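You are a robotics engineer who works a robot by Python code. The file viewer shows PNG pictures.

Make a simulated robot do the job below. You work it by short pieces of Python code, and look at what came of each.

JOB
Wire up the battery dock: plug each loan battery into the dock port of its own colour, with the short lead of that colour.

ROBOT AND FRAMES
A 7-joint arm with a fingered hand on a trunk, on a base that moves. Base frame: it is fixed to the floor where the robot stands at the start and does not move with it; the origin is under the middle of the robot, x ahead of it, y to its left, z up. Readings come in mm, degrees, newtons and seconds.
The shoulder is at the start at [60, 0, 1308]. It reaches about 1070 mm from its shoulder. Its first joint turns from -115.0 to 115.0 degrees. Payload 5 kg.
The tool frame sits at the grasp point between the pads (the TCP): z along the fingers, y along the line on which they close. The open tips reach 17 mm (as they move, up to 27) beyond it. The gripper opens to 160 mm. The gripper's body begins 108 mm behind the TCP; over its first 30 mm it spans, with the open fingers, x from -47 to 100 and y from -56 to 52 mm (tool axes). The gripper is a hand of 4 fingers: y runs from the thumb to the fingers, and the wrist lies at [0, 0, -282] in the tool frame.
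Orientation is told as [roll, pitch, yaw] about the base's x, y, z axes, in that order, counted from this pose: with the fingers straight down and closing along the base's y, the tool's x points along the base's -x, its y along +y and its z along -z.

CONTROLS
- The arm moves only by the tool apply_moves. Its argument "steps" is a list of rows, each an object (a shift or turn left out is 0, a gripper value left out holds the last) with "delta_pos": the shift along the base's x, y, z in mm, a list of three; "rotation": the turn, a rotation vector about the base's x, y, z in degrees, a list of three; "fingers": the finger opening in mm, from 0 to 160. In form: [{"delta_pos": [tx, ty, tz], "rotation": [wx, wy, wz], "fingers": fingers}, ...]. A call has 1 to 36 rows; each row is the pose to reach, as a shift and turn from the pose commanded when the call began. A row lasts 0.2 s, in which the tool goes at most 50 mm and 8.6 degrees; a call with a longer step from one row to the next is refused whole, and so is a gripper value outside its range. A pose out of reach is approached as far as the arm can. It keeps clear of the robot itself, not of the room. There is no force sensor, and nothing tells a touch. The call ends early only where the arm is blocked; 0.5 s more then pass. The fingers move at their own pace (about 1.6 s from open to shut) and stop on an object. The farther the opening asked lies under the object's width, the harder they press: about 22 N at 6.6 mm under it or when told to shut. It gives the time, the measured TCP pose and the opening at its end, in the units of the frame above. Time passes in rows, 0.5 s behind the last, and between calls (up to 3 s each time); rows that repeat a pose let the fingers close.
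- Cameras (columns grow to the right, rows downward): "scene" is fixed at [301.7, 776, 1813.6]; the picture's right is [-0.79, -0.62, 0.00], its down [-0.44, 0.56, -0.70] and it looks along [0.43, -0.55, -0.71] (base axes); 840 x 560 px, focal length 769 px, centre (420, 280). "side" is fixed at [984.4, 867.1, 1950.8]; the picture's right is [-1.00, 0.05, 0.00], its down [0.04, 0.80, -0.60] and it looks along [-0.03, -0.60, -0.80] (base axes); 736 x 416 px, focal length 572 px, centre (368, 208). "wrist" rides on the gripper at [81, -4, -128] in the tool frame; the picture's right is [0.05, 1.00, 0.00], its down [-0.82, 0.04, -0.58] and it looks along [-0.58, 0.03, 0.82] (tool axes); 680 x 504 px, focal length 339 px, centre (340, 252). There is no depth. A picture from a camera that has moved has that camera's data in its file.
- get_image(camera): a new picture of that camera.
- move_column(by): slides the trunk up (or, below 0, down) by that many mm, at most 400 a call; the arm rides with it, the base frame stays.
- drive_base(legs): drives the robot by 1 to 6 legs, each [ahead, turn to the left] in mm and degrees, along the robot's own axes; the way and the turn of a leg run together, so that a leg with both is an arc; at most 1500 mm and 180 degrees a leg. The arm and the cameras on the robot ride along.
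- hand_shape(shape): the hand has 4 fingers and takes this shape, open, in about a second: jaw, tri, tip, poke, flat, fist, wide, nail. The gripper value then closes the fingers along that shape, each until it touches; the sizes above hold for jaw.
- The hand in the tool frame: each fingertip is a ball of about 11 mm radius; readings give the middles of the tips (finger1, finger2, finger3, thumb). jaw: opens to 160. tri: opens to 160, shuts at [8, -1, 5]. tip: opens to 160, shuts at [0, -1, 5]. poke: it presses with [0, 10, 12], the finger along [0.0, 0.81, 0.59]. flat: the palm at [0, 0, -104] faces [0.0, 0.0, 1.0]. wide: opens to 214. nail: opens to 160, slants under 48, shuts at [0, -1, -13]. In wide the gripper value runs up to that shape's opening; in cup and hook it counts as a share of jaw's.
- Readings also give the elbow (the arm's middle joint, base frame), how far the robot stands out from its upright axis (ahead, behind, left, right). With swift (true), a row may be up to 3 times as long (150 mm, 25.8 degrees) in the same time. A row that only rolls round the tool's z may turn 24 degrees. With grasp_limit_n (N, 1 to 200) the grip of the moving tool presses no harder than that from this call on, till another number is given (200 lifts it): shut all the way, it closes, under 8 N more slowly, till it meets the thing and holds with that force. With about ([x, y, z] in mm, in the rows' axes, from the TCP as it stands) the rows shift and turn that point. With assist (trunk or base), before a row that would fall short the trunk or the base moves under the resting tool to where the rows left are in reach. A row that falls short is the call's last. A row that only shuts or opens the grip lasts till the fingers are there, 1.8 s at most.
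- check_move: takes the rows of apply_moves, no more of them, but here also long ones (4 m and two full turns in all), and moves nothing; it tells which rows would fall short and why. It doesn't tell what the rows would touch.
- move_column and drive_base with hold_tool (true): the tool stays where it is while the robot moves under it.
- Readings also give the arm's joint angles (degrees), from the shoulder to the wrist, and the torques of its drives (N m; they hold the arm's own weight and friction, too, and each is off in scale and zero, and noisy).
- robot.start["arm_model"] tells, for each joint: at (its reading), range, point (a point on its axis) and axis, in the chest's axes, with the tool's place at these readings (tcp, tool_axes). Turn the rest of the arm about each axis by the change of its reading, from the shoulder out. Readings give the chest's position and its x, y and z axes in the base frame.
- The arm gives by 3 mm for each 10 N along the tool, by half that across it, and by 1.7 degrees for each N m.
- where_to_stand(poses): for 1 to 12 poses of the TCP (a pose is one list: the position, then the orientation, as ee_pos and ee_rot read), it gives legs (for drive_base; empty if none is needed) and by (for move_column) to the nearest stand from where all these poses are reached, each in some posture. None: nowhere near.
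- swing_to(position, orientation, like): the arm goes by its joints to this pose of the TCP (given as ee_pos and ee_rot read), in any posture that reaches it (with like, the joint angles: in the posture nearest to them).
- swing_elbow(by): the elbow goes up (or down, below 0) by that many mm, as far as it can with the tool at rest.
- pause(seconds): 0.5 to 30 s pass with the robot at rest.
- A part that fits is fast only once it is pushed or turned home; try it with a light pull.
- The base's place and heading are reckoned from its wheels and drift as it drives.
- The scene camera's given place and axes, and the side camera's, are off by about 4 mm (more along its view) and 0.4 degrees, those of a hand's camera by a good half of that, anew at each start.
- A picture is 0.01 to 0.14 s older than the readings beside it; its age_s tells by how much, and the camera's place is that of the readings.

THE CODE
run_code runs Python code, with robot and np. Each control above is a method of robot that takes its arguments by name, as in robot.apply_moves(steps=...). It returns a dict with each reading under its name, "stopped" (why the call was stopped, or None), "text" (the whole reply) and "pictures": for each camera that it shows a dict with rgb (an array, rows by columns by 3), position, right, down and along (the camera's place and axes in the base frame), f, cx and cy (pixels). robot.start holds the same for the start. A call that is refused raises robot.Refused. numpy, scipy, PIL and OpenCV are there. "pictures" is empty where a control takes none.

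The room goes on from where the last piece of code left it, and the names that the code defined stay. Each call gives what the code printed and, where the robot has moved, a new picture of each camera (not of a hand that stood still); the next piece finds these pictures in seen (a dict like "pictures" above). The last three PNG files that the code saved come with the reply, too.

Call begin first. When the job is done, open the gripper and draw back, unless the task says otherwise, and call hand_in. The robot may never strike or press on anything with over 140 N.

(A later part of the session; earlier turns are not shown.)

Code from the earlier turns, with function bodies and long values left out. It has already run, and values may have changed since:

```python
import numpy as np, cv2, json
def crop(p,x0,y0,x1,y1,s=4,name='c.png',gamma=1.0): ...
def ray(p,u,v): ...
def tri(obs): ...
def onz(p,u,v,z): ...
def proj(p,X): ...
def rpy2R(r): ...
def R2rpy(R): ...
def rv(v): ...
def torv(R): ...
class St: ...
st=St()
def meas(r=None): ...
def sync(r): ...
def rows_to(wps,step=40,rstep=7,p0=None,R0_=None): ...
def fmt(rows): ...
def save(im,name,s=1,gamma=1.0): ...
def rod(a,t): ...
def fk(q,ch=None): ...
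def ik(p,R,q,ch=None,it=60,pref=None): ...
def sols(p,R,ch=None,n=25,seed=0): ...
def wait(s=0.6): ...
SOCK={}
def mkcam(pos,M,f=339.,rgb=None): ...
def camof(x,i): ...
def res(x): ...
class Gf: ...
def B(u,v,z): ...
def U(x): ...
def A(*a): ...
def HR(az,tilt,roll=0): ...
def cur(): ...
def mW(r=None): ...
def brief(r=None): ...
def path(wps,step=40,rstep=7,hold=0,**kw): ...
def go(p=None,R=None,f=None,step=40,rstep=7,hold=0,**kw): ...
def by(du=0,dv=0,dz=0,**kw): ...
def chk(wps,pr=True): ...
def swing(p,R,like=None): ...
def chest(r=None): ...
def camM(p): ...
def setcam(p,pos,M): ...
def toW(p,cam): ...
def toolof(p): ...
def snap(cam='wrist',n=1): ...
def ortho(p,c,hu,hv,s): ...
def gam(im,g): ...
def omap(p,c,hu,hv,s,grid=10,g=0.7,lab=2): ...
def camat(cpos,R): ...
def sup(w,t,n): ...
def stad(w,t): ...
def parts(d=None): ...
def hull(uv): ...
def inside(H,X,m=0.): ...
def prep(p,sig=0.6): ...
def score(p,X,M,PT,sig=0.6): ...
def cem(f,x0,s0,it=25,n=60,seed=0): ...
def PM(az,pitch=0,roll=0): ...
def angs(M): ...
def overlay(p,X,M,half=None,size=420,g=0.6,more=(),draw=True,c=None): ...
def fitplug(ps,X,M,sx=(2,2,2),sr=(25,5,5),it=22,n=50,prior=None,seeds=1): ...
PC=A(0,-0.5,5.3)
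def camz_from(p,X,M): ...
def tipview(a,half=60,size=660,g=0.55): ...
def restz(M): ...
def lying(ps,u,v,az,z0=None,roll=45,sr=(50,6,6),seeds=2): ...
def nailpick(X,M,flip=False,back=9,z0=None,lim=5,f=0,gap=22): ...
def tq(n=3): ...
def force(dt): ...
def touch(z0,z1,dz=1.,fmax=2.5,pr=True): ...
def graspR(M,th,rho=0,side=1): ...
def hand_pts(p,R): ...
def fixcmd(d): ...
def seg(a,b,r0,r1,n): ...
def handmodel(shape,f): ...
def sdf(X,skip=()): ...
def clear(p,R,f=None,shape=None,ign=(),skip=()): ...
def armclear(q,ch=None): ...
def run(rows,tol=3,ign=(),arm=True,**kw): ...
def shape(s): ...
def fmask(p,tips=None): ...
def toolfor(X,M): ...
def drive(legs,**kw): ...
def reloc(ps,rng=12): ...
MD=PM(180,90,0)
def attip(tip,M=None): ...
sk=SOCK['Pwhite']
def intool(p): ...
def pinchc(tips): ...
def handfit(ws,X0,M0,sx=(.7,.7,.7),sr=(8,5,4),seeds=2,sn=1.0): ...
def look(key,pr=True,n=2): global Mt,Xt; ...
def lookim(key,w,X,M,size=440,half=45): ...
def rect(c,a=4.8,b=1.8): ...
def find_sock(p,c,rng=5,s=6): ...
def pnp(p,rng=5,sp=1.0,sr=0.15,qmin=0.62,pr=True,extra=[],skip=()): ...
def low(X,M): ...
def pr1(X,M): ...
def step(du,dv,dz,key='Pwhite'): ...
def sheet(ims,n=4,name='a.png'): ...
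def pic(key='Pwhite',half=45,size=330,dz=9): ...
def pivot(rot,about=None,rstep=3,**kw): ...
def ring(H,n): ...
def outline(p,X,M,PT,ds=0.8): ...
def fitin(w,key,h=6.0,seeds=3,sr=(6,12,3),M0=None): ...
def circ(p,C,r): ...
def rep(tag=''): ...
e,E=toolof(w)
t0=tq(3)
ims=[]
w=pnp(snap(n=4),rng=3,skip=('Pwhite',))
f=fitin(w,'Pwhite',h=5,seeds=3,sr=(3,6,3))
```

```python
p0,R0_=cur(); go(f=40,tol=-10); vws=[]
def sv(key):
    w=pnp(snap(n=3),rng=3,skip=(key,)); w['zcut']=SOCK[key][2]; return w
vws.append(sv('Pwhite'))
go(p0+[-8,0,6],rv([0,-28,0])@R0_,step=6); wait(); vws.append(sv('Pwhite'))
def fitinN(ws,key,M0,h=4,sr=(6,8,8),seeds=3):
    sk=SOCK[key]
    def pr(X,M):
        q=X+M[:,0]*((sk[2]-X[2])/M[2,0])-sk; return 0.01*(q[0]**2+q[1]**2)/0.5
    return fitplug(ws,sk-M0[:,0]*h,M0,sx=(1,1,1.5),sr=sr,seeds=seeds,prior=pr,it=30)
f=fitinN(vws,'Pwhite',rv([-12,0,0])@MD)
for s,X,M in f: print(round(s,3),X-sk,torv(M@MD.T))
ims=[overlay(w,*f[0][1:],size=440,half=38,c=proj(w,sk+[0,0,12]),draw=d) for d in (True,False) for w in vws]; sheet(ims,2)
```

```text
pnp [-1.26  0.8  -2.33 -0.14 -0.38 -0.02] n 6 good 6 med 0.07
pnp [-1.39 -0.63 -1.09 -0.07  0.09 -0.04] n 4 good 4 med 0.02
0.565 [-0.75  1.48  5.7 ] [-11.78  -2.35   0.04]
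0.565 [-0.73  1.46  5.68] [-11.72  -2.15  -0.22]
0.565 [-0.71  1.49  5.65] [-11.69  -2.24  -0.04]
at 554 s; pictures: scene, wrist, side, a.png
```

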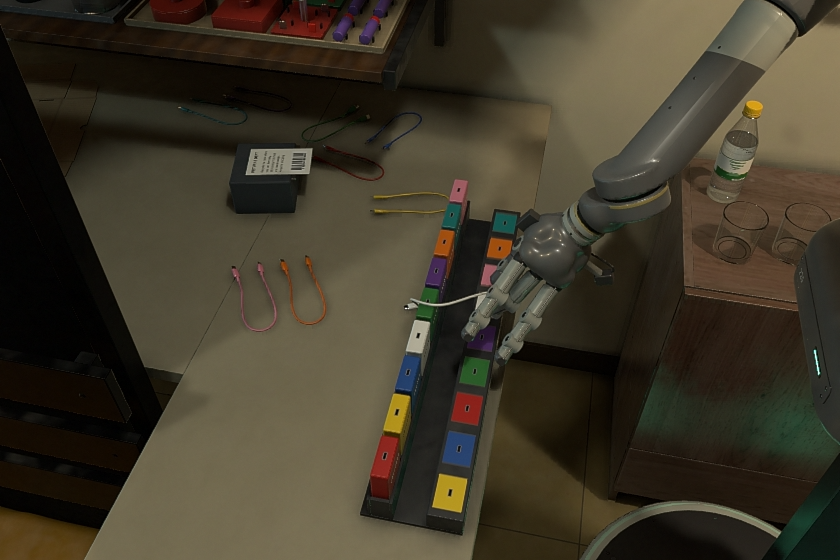

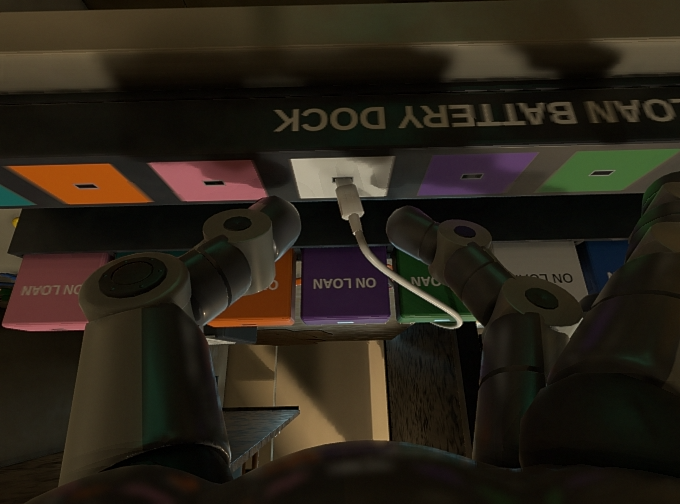

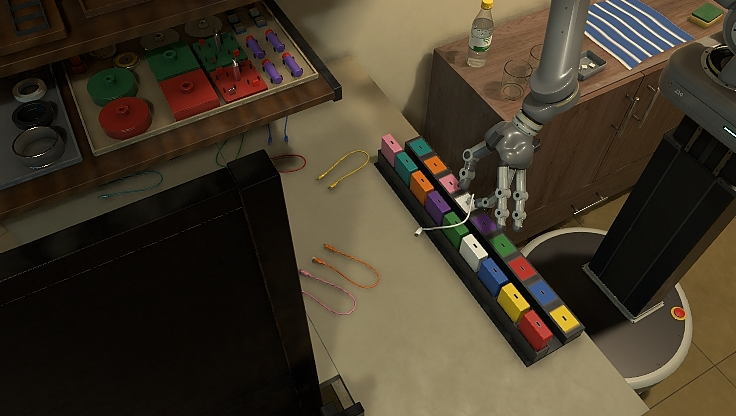

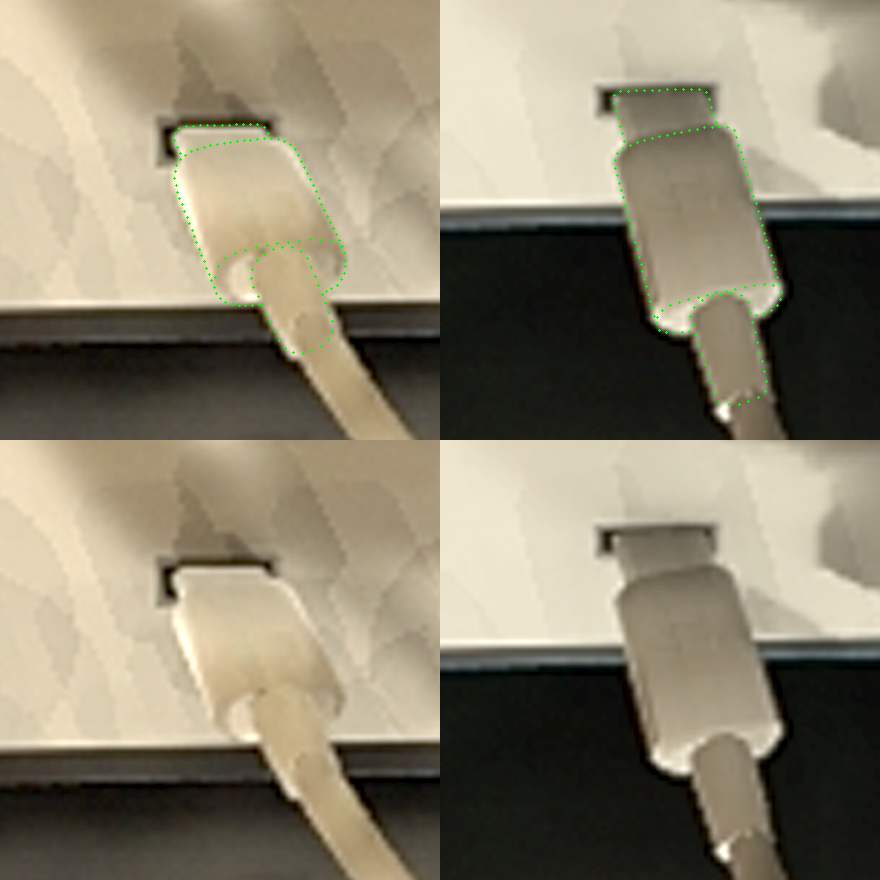

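```python
def pinchto(c,R,**kw): return go(np.array(c,float)-R@PC,R,**kw)
def servo(c,R,key=None,n=3,tol=-10,thr=0.5):
    for i in range(n):
        wait(0.5); w=pnp(snap(),rng=3,pr=False,skip=(key,)); e,E=toolof(w); d=np.array(c)-(e+E@PC)
        if np.abs(d).max()<thr: break
        by(*d,tol=tol,step=4)
    return d
ims=[]; R=HR(0,10); go(f=26,tol=-10); pinchto(sk+[-1,3.5,34],R,step=6,tol=-10); pinchto(sk+[0,2.5,21.5],R,step=4,tol=-10); print(servo(sk+[-1.2,4.0,20.5],R,'Pwhite')); rep('pre')
go(f=0,hold=2,tol=-10); rep('closed'); by(0.8,-3.7,0,step=1.5,tol=-10); rep('centred'); t0=tq(3)
for i in range(9):
    by(0,0,-0.9,tol=-10); F=force(tq(2)-t0); rep(F.round(1))
    if F[2]>13: break
sheet(ims,4)
```

```text
[ 0.56  0.32 -0.  ]
pre [-0.68  3.69 20.42] cmd [ 1.9  2.5 21.4] tilt 10.3 26.6
closed [-0.73  3.66 20.02] cmd [ 1.9  2.5 21.4] tilt 10.2 8.6
centred [-0.23 -0.09 21.46] cmd [ 2.7 -1.2 21.4] tilt 10.2 8.1
[ 1.2 -0.1 -0.5] [ 0.1  -0.33 20.47] cmd [ 2.7 -1.2 20.5] tilt 10.3 8.1
[0.7 0.2 3.2] [ 0.35 -0.15 20.15] cmd [ 2.7 -1.2 19.6] tilt 10.3 8.1
[ 0.2 -0.1  5.4] [ 0.55 -0.02 20.07] cmd [ 2.7 -1.2 18.7] tilt 10.3 8.1
[ 0.4 -0.2  6.1] [ 0.75  0.16 19.8 ] cmd [ 2.7 -1.2 17.8] tilt 10.3 8.1
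[ 0.5 -0.5  7.3] [ 0.89  0.37 19.49] cmd [ 2.7 -1.2 16.9] tilt 10.4 8.2
[-0.3 -0.4  8.6] [ 0.9   0.37 19.51] cmd [ 2.7 -1.2 16. ] tilt 10.4 8.2
[ 0.  -0.6  9.7] [ 1.13  0.66 19.02] cmd [ 2.7 -1.2 15.1] tilt 10.4 8.3
[ 0.4  0.3 13.1] [ 0.94  0.23 18.46] cmd [ 2.7 -1.2 14.2] tilt 10.5 8.7
at 571 s; pictures: scene, wrist, side, a.png
```

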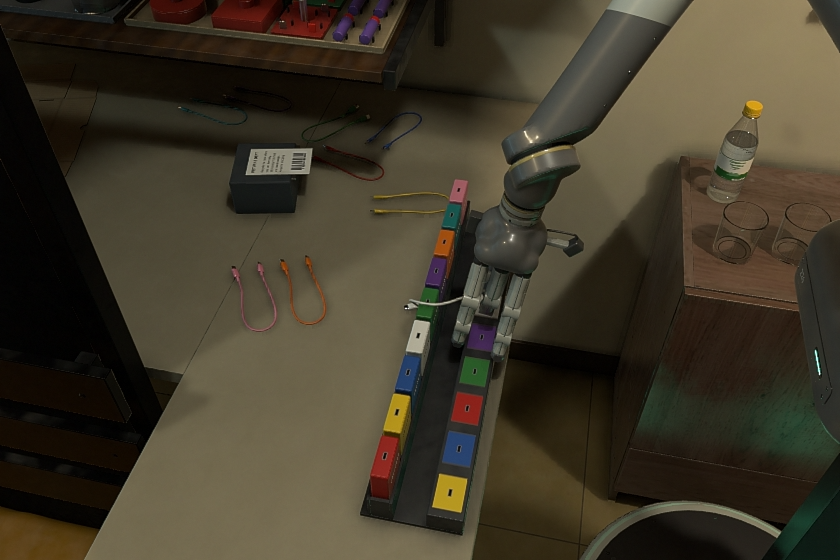

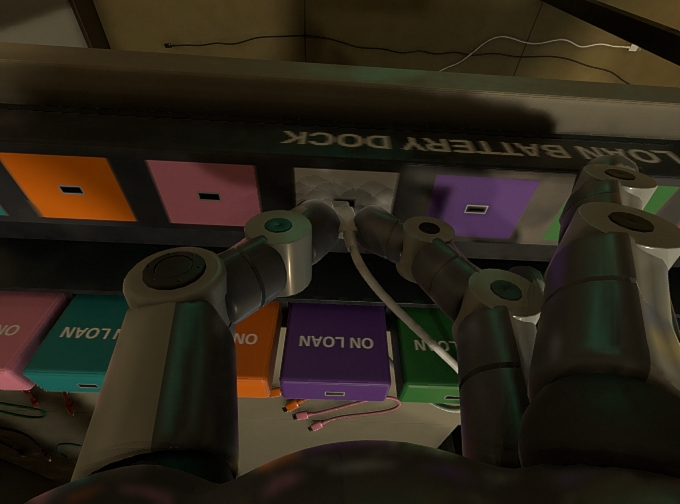

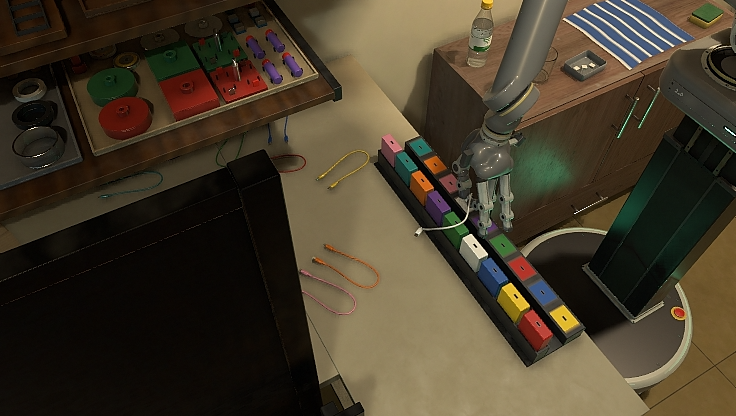

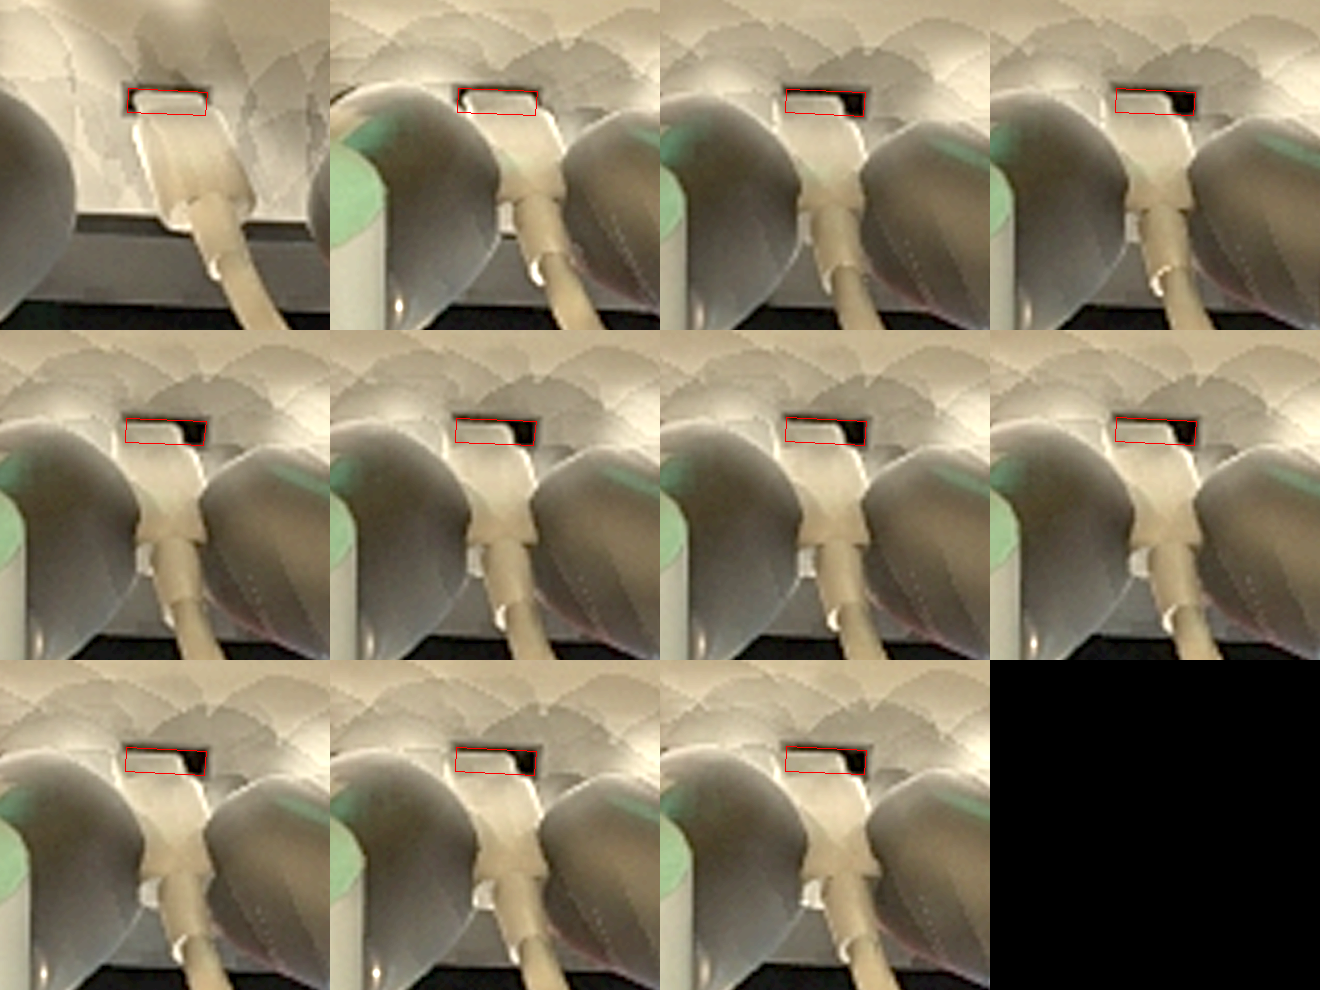

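```python
by(0,0,16,step=3,tol=-10); wait(); w1=pnp(snap(n=4),rng=3); by(-30,0,10,step=8); wait(); w2=snap(n=4); by(30,0,0,step=8)
e,E=toolof(w1); M0=E.T@rv([-12,0,0])@MD; X0=PC+M0[:,0]*13.5
f,pc=handfit([w1,w2],X0,M0,sx=(1.5,1.5,1.5),sr=(6,6,5),seeds=4,sn=2)
for s,X,M in f: print(round(s,3),X+M[:,0]*7.3,torv(E@M@MD.T),'pinch',M.T@(pc-X))
Xt,Mt=f[0][1:]
save(np.hstack([overlay(intool(h),Xt,Mt,size=440,half=36,draw=d) for h,d in ((w1,True),(w2,True),(w2,False))]),'a.png')
```

```text
pnp [-1.87  0.07 -1.08  0.02 -0.25  0.11] n 6 good 6 med 0.07
0.411 [ 4.05 -2.4  25.46] [-7.56 -0.1  -0.3 ] pinch [-13.95   0.55  -0.17]
0.411 [ 4.05 -2.43 25.6 ] [-7.6   0.02 -0.27] pinch [-14.1    0.55  -0.1 ]
0.399 [ 8.81 -3.15 20.83] [-11.89  16.98  -1.93] pinch [-11.26   0.66  -0.21]
0.374 [ 6.9  -2.82 21.81] [-8.45 12.51 17.87] pinch [-11.29   0.6    0.14]
at 576 s; pictures: scene, wrist, side, a.png
```

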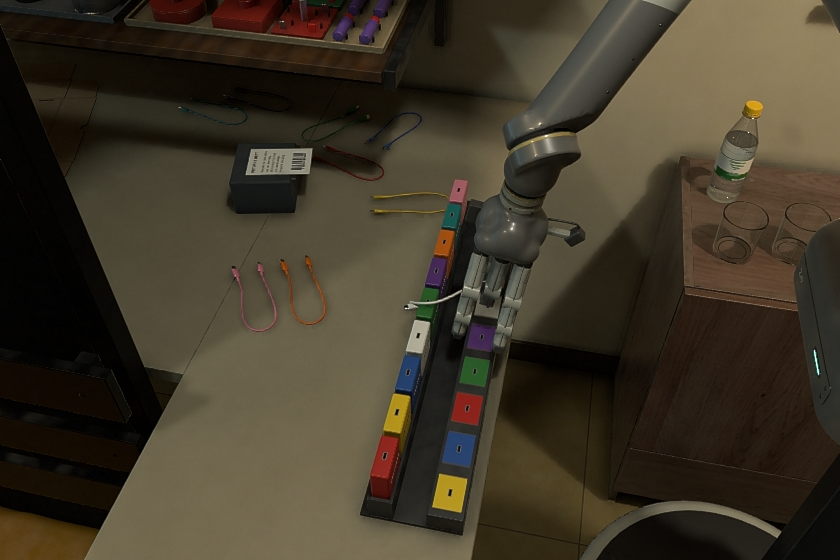

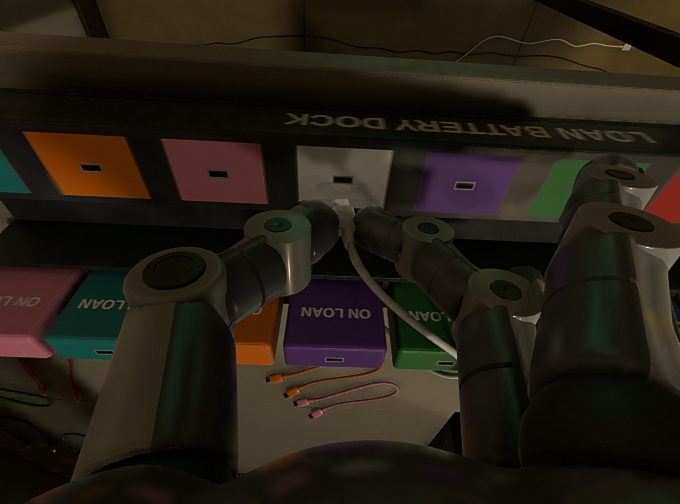

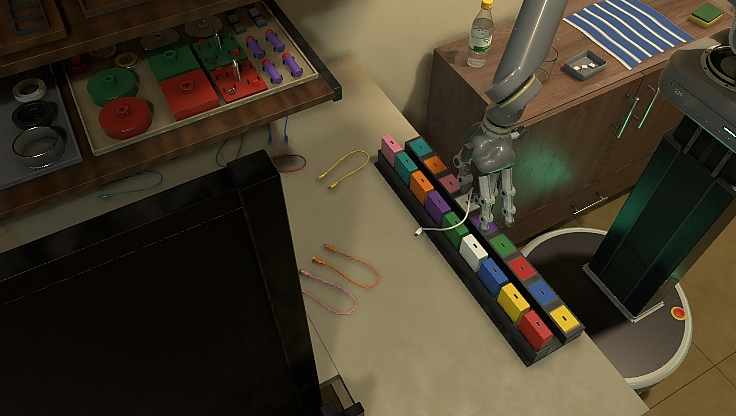

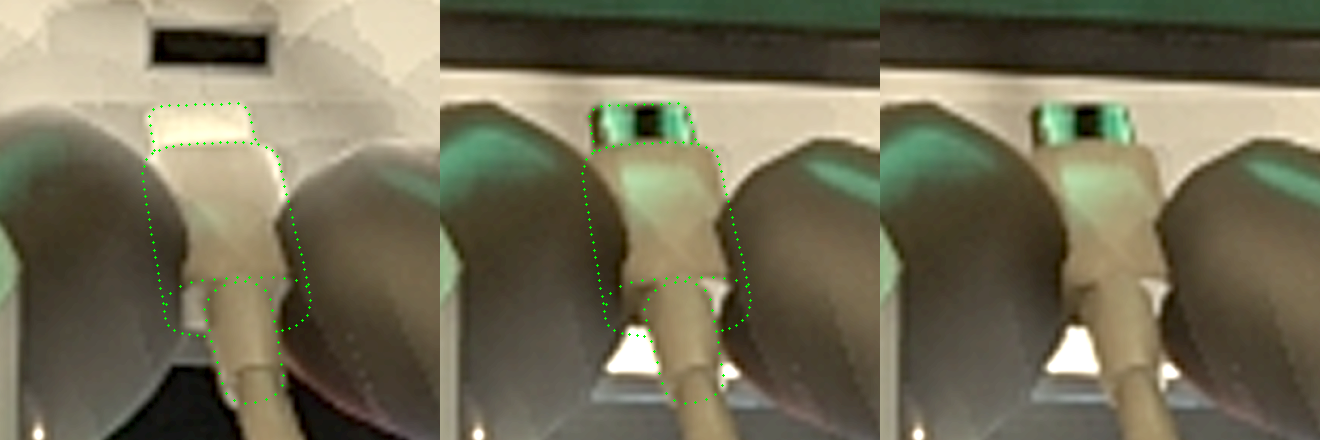

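```python
def tipnow(key,n=1):
    w=pnp(snap(n=n),rng=3,pr=False,skip=(key,)); e,E=toolof(w); X,M=e+E@Xt,E@Mt; w['zcut']=SOCK[key][2]
    return X+M[:,0]*7.3-SOCK[key],w,X,M
def sockim(key,w,X,M,size=330,draw=False): return overlay(w,X,M,half=34,size=size,draw=draw,c=proj(w,SOCK[key]+[0,0,11]),more=[(rect(SOCK[key]),(255,0,0))])
go(*attip(sk+[0,0,12]),step=5,rstep=2,tol=-10); wait(); d,w,X,M=look('Pwhite'); by(-d[0],-d[1],5-d[2],step=4,tol=-10); wait()
for i in range(4):
    d,w,X,M=tipnow('Pwhite'); print(d)
    if max(abs(d[0]),abs(d[1]))<0.35 and d[2]<2.6: break
    by(-d[0]*.8,-d[1]*.8,2-d[2],tol=-10)
ims=[sockim('Pwhite',w,X,M,draw=True)]; t0=tq(3)
for i in range(11):
    by(0,0,-0.9,tol=-10); F=force(tq(2)-t0); d,w,X,M=tipnow('Pwhite'); print(d,F.round(1)); ims.append(sockim('Pwhite',w,X,M))
    if F[2]>11: break
sheet(ims,4)
```

```text
tip-sock [-1.9   0.75 11.39] slip [-0.04 -0.04  0.36] s 0.42 good 5 tool-cmd [-2.   0.8 -0.6]
[-0.26  0.23  5.38]
[-0.01  0.08  1.52]
[-1.02 -0.19  0.85] [0.7 0.1 0.3]
[-0.9  -0.37 -0.11] [ 0.5 -0.   1.6]
[-0.85 -0.41 -0.81] [0.2 0.1 2.4]
[ 0.01 -0.37 -1.03] [-0.  -0.1  2.9]
[ 0.18 -0.38 -1.85] [-0.3  0.2  5.7]
[ 0.23 -0.4  -1.98] [-0.3  0.3  6.2]
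[ 0.14 -0.07 -2.26] [ 0.7 -0.9  5.5]
[ 0.3  -0.25 -2.49] [ 0.3 -0.1  7.4]
[ 0.44 -0.44 -2.72] [-0.5  0.1 10.4]
[ 0.54 -0.5  -3.17] [-0.1 -1.1 12.1]
at 590 s; pictures: scene, wrist, side, a.png
```

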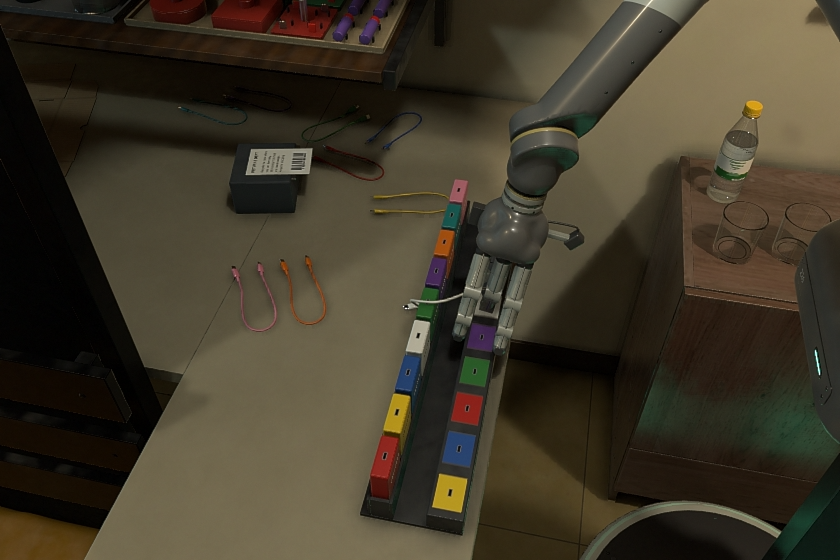

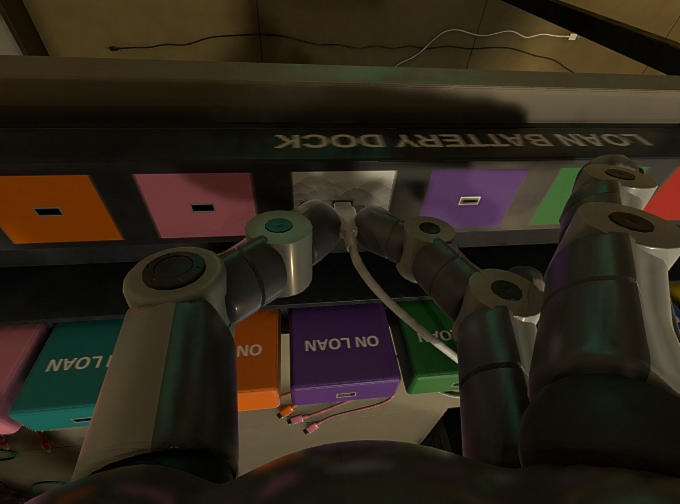

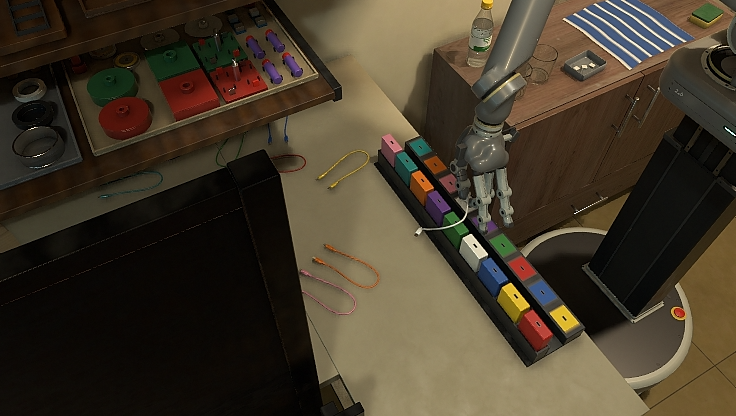

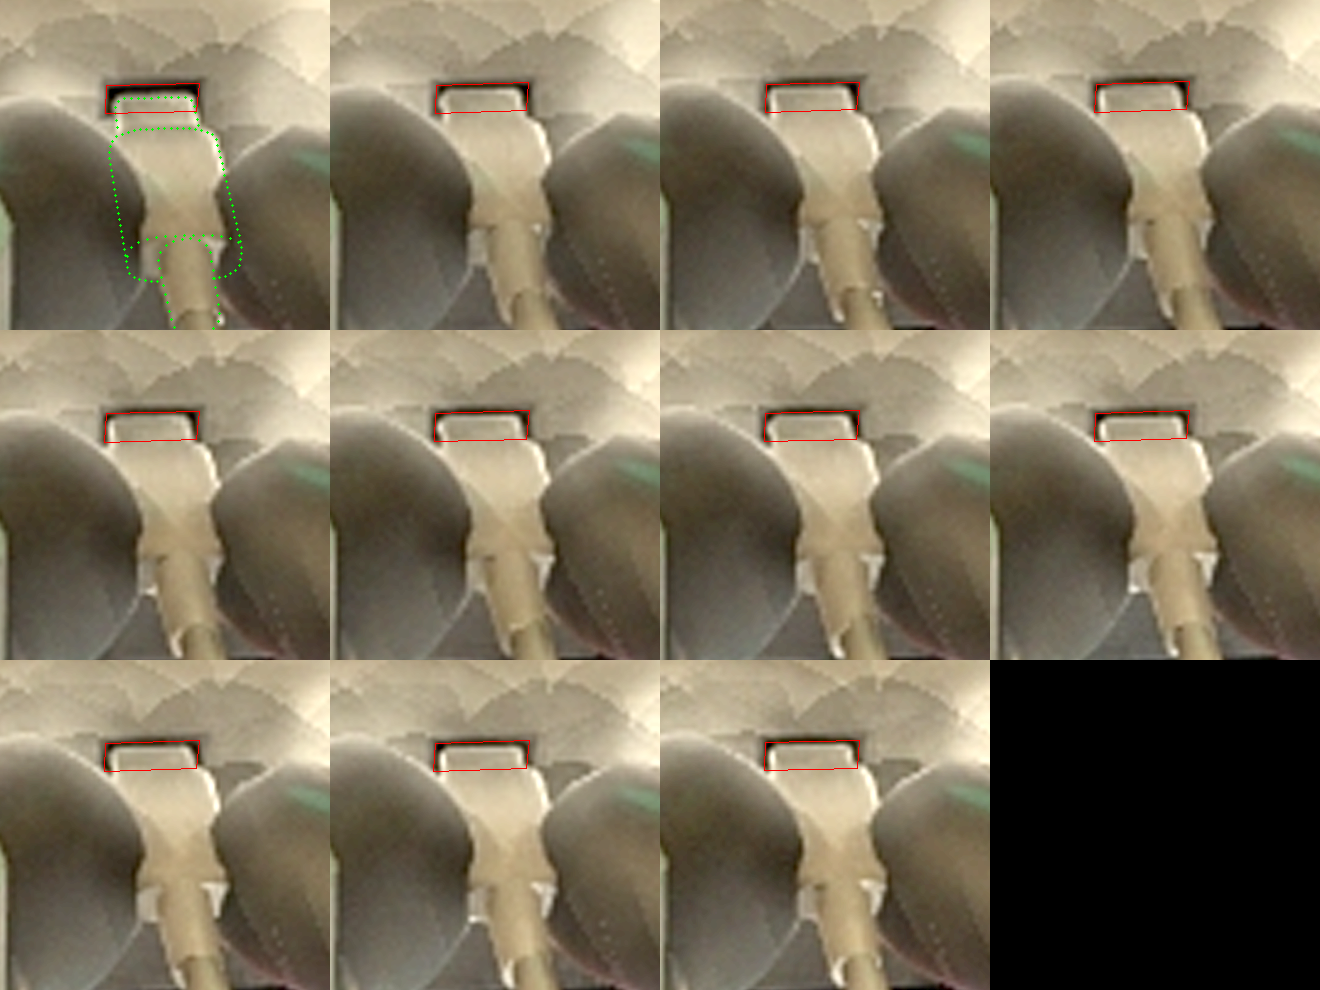

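```python
ims=[]; by(0,0,4.5,tol=-10); go(f=13,hold=1,tol=-10); rep('open')
p,R=cur(); c=p+R@PC; pinchto(c+[0,0.5,3],HR(-2,10),step=2,rstep=3,tol=-10); rep('level')
print(servo(sk+[0,1.0,26],HR(-2,10),'Pwhite',n=2)); rep('up')
go(f=0,hold=2,tol=-10); rep('closed'); t0=tq(3)
for i in range(12):
    by(0,0,-1.0,tol=-10); F=force(tq(2)-t0); rep(F.round(1))
    if F[2]>17: break
sheet(ims,4)
```

```text
open [ 0.86 -1.06 18.13] cmd [ 2.5 -1.7 18.4] tilt 12.7 13.2
level [ 0.02  0.55 20.3 ] cmd [ 2.5 -1.2 21.4] tilt 10.2 12.3
[-0.3  -0.35  0.29]
up [ 0.3   1.34 25.71] cmd [ 2.5 -0.5 27.4] tilt 10.2 13.2
closed [ 0.19  1.51 26.77] cmd [ 2.5 -0.5 27.4] tilt 10.2 9.4
[0.4 0.1 1. ] [ 0.35  1.91 26.5 ] cmd [ 2.5 -0.5 26.4] tilt 10.2 9.4
[0.2 0.6 3.3] [ 0.05  1.85 25.96] cmd [ 2.5 -0.5 25.4] tilt 10.3 9.3
[0.3 0.6 3.9] [ 0.69  1.38 25.81] cmd [ 2.5 -0.5 24.4] tilt 10.3 9.3
[0.8 1.2 6.2] [ 0.41  1.44 25.23] cmd [ 2.5 -0.5 23.4] tilt 10.4 9.6
[0.5 1.2 6.4] [-0.14  2.08 24.55] cmd [ 2.5 -0.5 22.4] tilt 10.4 9.9
[0.3 1.6 7.2] [-0.21  2.22 24.38] cmd [ 2.5 -0.5 21.4] tilt 10.4 10.0
[0.6 1.9 7.3] [ 0.14  2.69 23.97] cmd [ 2.5 -0.5 20.4] tilt 10.3 10.0
[1.2 1.6 9.5] [ 0.67  2.86 23.56] cmd [ 2.5 -0.5 19.4] tilt 10.4 10.3
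[ 1.4  2.7 11.5] [ 0.74  2.73 23.33] cmd [ 2.5 -0.5 18.4] tilt 10.5 10.3
[ 1.7  1.6 13.3] [ 0.8   2.94 22.93] cmd [ 2.5 -0.5 17.4] tilt 10.5 10.4
[ 0.7  2.8 15.2] [ 0.99  2.81 22.78] cmd [ 2.5 -0.5 16.4] tilt 10.5 10.4
[ 1.2  2.8 16.8] [ 1.15  2.74 22.47] cmd [ 2.5 -0.5 15.4] tilt 10.6 10.7
at 610 s; pictures: scene, wrist, side, a.png
```

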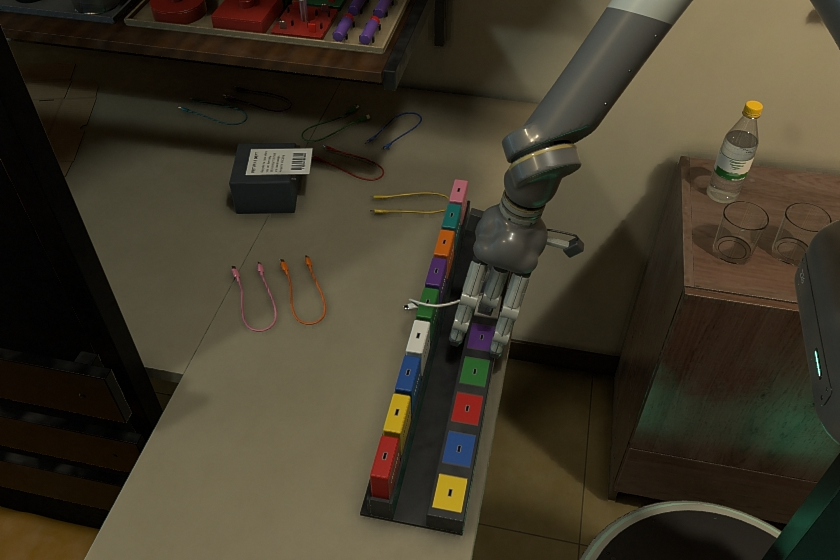

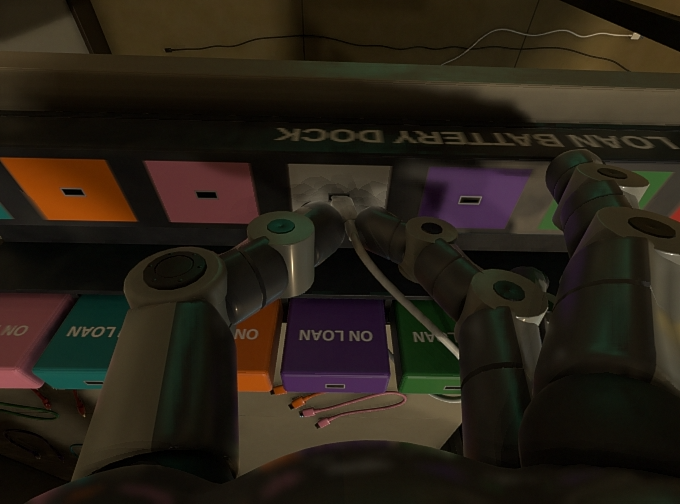

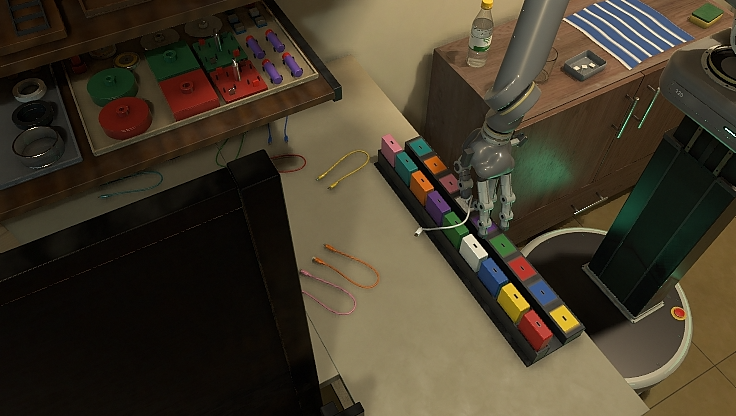

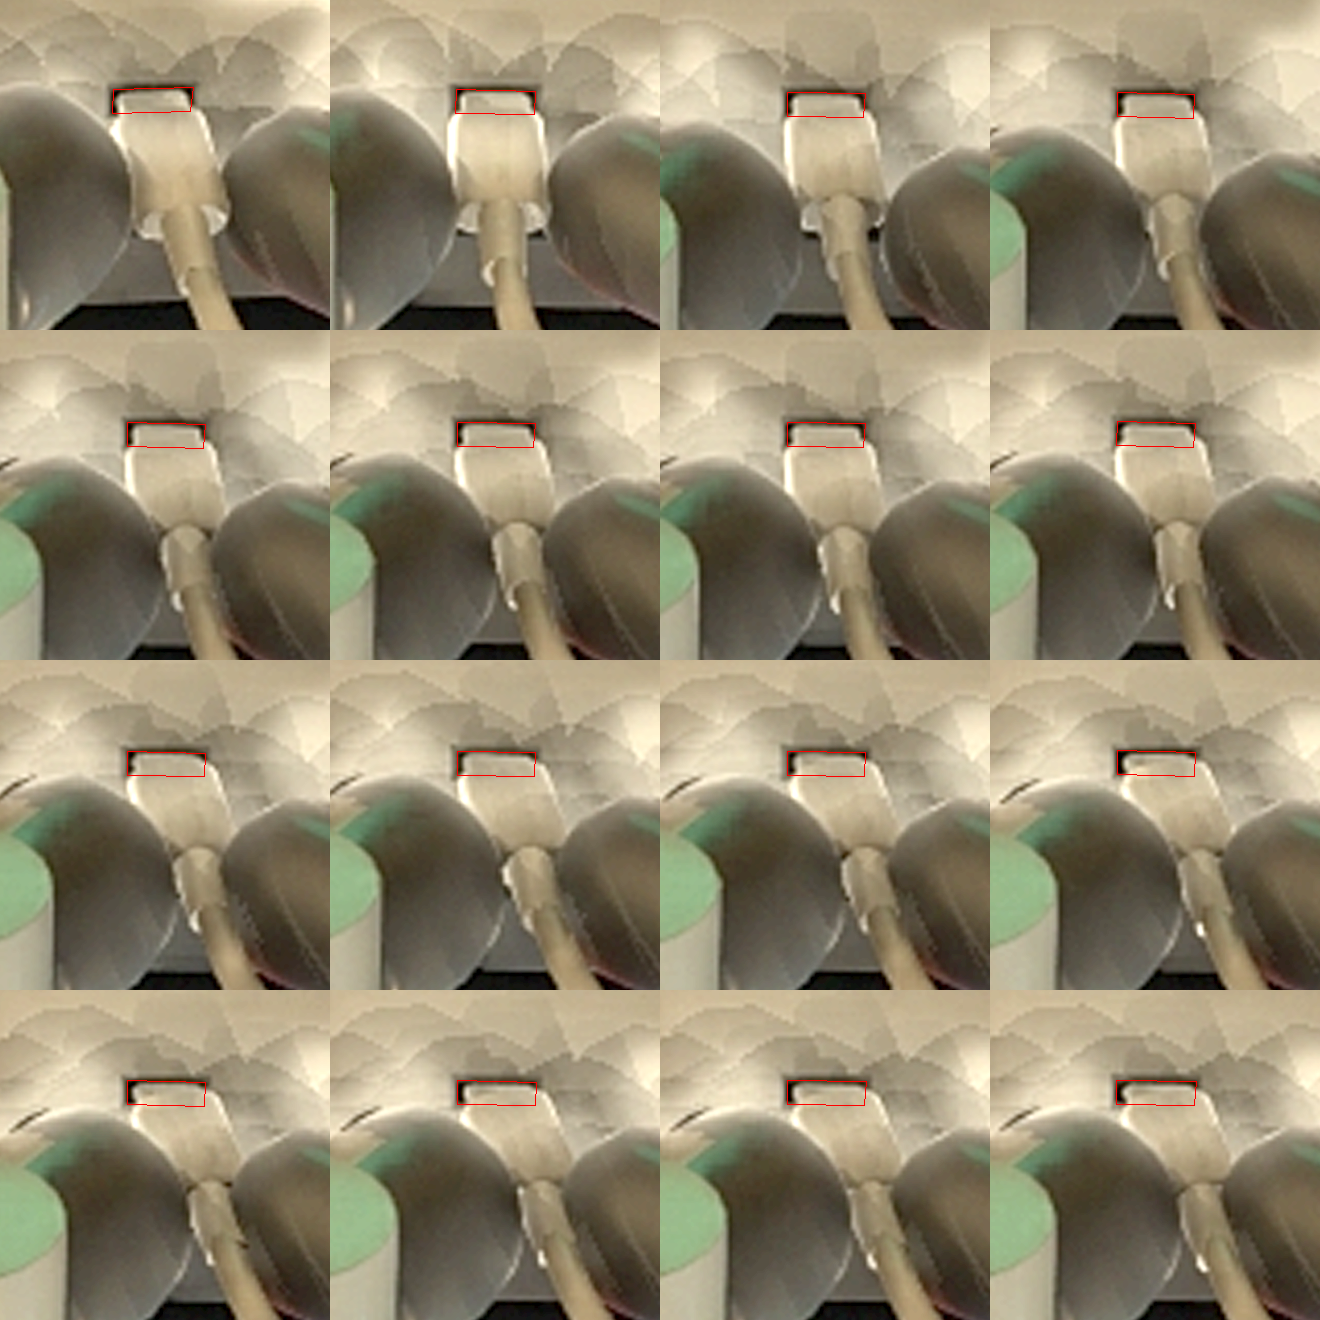

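```python
import time, inspect
r=by(0,0,9,tol=-10)
brief()
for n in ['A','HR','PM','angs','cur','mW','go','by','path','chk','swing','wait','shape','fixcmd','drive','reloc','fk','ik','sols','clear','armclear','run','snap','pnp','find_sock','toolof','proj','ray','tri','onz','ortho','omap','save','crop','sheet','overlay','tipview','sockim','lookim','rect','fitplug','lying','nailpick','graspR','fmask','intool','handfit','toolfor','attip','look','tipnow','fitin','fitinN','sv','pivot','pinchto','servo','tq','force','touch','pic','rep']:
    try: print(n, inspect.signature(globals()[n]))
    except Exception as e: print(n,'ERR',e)
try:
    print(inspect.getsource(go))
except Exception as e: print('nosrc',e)
```

```text
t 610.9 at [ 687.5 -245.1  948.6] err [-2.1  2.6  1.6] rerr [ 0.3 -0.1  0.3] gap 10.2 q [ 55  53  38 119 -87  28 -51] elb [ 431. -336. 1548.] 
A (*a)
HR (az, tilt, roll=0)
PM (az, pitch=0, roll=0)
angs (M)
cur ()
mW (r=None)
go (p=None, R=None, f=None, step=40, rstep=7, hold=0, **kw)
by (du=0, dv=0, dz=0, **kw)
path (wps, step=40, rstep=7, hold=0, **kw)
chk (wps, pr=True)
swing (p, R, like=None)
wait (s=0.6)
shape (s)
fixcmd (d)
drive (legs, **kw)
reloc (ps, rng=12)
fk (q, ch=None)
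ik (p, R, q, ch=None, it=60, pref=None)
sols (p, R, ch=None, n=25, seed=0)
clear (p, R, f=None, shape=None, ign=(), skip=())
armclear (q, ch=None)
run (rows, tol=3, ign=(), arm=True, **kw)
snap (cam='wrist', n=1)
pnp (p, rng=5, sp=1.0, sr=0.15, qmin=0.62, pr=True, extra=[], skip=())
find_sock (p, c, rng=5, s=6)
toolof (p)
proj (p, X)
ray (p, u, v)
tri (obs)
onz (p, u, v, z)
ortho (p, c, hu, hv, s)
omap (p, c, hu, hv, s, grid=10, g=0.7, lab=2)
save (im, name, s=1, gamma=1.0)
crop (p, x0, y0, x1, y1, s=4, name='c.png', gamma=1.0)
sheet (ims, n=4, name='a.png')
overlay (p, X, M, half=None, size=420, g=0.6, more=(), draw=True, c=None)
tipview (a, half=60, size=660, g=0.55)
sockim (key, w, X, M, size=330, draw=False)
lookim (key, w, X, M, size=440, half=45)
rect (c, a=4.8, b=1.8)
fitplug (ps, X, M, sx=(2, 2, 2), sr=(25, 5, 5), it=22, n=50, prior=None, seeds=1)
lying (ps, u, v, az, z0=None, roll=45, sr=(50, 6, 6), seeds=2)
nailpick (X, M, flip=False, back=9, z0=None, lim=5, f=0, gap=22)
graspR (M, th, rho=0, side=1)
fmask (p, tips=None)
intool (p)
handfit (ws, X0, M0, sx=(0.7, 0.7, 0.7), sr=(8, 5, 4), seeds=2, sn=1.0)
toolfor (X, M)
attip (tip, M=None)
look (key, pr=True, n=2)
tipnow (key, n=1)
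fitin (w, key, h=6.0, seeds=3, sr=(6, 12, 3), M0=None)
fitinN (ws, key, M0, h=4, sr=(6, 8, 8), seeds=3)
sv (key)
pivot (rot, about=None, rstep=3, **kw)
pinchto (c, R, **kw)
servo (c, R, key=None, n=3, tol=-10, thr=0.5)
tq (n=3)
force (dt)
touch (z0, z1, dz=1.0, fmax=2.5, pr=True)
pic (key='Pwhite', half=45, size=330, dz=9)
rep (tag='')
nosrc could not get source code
at 611 s; pictures: scene, wrist, side
```

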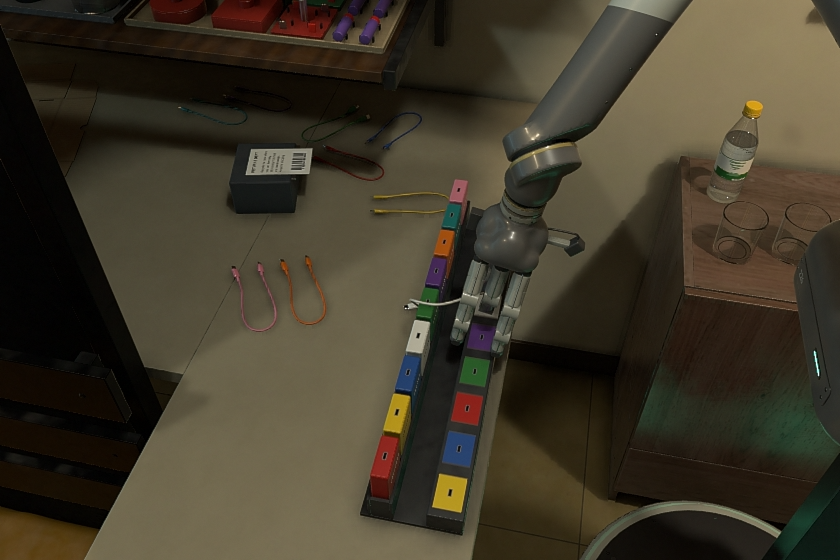

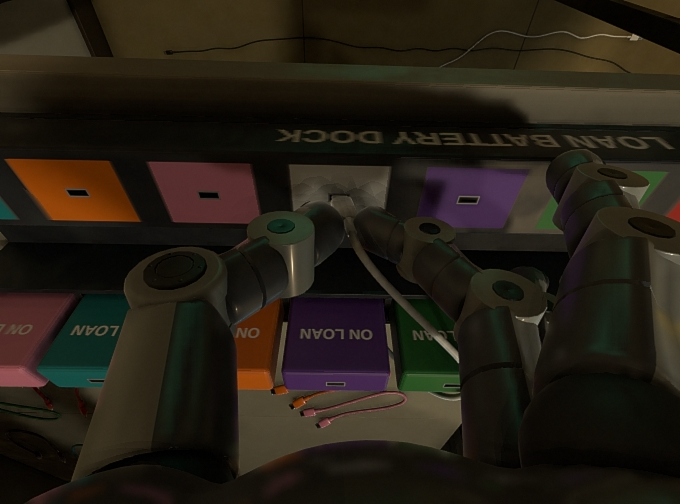

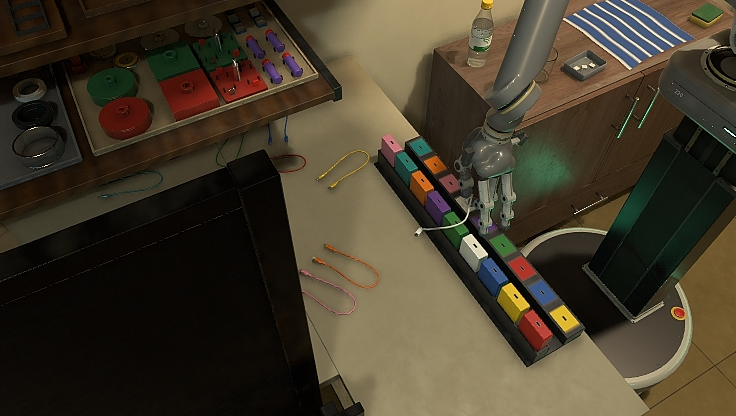

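```python
w=snap('wrist',2)
crop(w,290,160,410,260,s=8,name='a.png',gamma=0.6)
r=wait(0.5)
print({k:(v if k not in('text','pictures') else None) for k,v in r.items()} if isinstance(r,dict) else r)
print(r['text'])
print(PC, st.__dict__ if hasattr(st,'__dict__') else st)
print(tq(3))
```

```text
{'stopped': None, 'text': None, 'clock': 611.4, 'ee_pos': [725.0, 79.4, 948.7], 'ee_rot': [0.3, -10.1, 24.5], 'finger_gap': 9.8, 'shape': 'tip', 'fingertips': [[29.7, 108.9, -2.6], [0.6, 14.7, 5.4], [-30.4, 110.1, -4.2], [0.2, -13.8, 3.0]], 'joint angles': [55.0, 53.4, 37.4, 119.2, -87.3, 28.0, -51.1], 'joint torques': [1.21, -23.53, 4.8, -2.84, -0.11, 0.46, -0.07], 'elbow': [536.8, -112.4, 1552.4], 'trunk travel left (down, up)': [-954.0, 36.0], 'robot x, y, heading': [182.4, -1.7, 26.0], 'stands out': [569.0, 302.0, 345.0, 345.0], 'chest position': [181.9, -0.1, 1344.7], 'chest axes': [[0.8984, 0.4391, 0.0002], [-0.4391, 0.8984, -0.0002], [-0.0003, 0.0001, 1.0]], 'pictures': None}
clock: 611.4
ee_pos: [725.0, 79.4, 948.7]
ee_rot: [0.3, -10.1, 24.5]
finger_gap: 9.8
shape: tip
fingertips: [[29.7, 108.9, -2.6], [0.6, 14.7, 5.4], [-30.4, 110.1, -4.2], [0.2, -13.8, 3.0]]
joint angles: [55.0, 53.4, 37.4, 119.2, -87.3, 28.0, -51.1]
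joint torques: [1.21, -23.53, 4.8, -2.84, -0.11, 0.46, -0.07]
elbow: [536.8, -112.4, 1552.4]
trunk travel left (down, up): [-954.0, 36.0]
robot x, y, heading: [182.4, -1.7, 26.0]
stands out: [569.0, 302.0, 345.0, 345.0]
chest position: [181.9, -0.1, 1344.7]
chest axes: [[0.8984, 0.4391, 0.0002], [-0.4391, 0.8984, -0.0002], [-0.0003, 0.0001, 1.0]]
[ 0.  -0.5  5.3] {'r': {'stopped': None, 'text': 'clock: 611.4\nee_pos: [725.0, 79.4, 948.7]\nee_rot: [0.3, -10.1, 24.5]\nfinger_gap: 9.8\nshape: tip\nfingertips: [[29.7, 108.9, -2.6], [0.6, 14.7, 5.4], [-30.4, 110.1, -4.2], [0.2, -13.8, 3.0]]\njoint angles: [55.0, 53.4, 37.4, 119.2, -87.3, 28.0, -51.1]\njoint torques: [1.21, -23.53, 4.8, -2.84, -0.11, 0.46, -0.07]\nelbow: [536.8, -112.4, 1552.4]\ntrunk travel left (down, up): [-954.0, 36.0]\nrobot x, y, heading: [182.4, -1.7, 26.0]\nstands out: [569.0, 302.0, 345.0, 345.0]\nchest position: [181.9, -0.1, 1344.7]\nchest axes: [[0.8984, 0.4391, 0.0002], [-0.4391, 0.8984, -0.0002], [-0.0003, 0.0001, 1.0]]', 'clock': 611.4, 'ee_pos': [725.0, 79.4, 948.7], 'ee_rot': [0.3, -10.1, 24.5], 'finger_gap': 9.8, 'shape': 'tip', 'fingertips': [[29.7, 108.9, -2.6], [0.6, 14.7, 5.4], [-30.4, 110.1, -4.2], [0.2, -13.8, 3.0]], 'joint angles': [55.0, 53.4, 37.4, 119.2, -87.3, 28.0, -51.1], 'joint torques': [1.21, -23.53, 4.8, -2.84, -0.11, 0.46, -0.07], 'elbow': [536.8, -112.4, 1552.4], 'trunk travel left (down, up)': [-954.0, 36.0], 'robot x, y, heading': [182.4, -1.7, 26.0], 'stands out': [569.0, 302.0, 345.0, 345.0], 'chest position': [181.9, -0.1, 1344.7], 'chest axes': [[0.8984, 0.4391, 0.0002], [-0.4391, 0.8984, -0.0002], [-0.0003, 0.0001, 1.0]], 'pictures': {}}, 'p': array([728.1 ,  78.28, 947.01]), 'R': array([[-0.9 , -0.41,  0.16],
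       [-0.4 ,  0.91,  0.07],
       [-0.17,  0.  , -0.98]]), 'f': 0}
[  1.17 -23.32   4.92  -3.02  -0.09   0.35  -0.08]
at 612 s; pictures: scene, wrist, side, a.png
```

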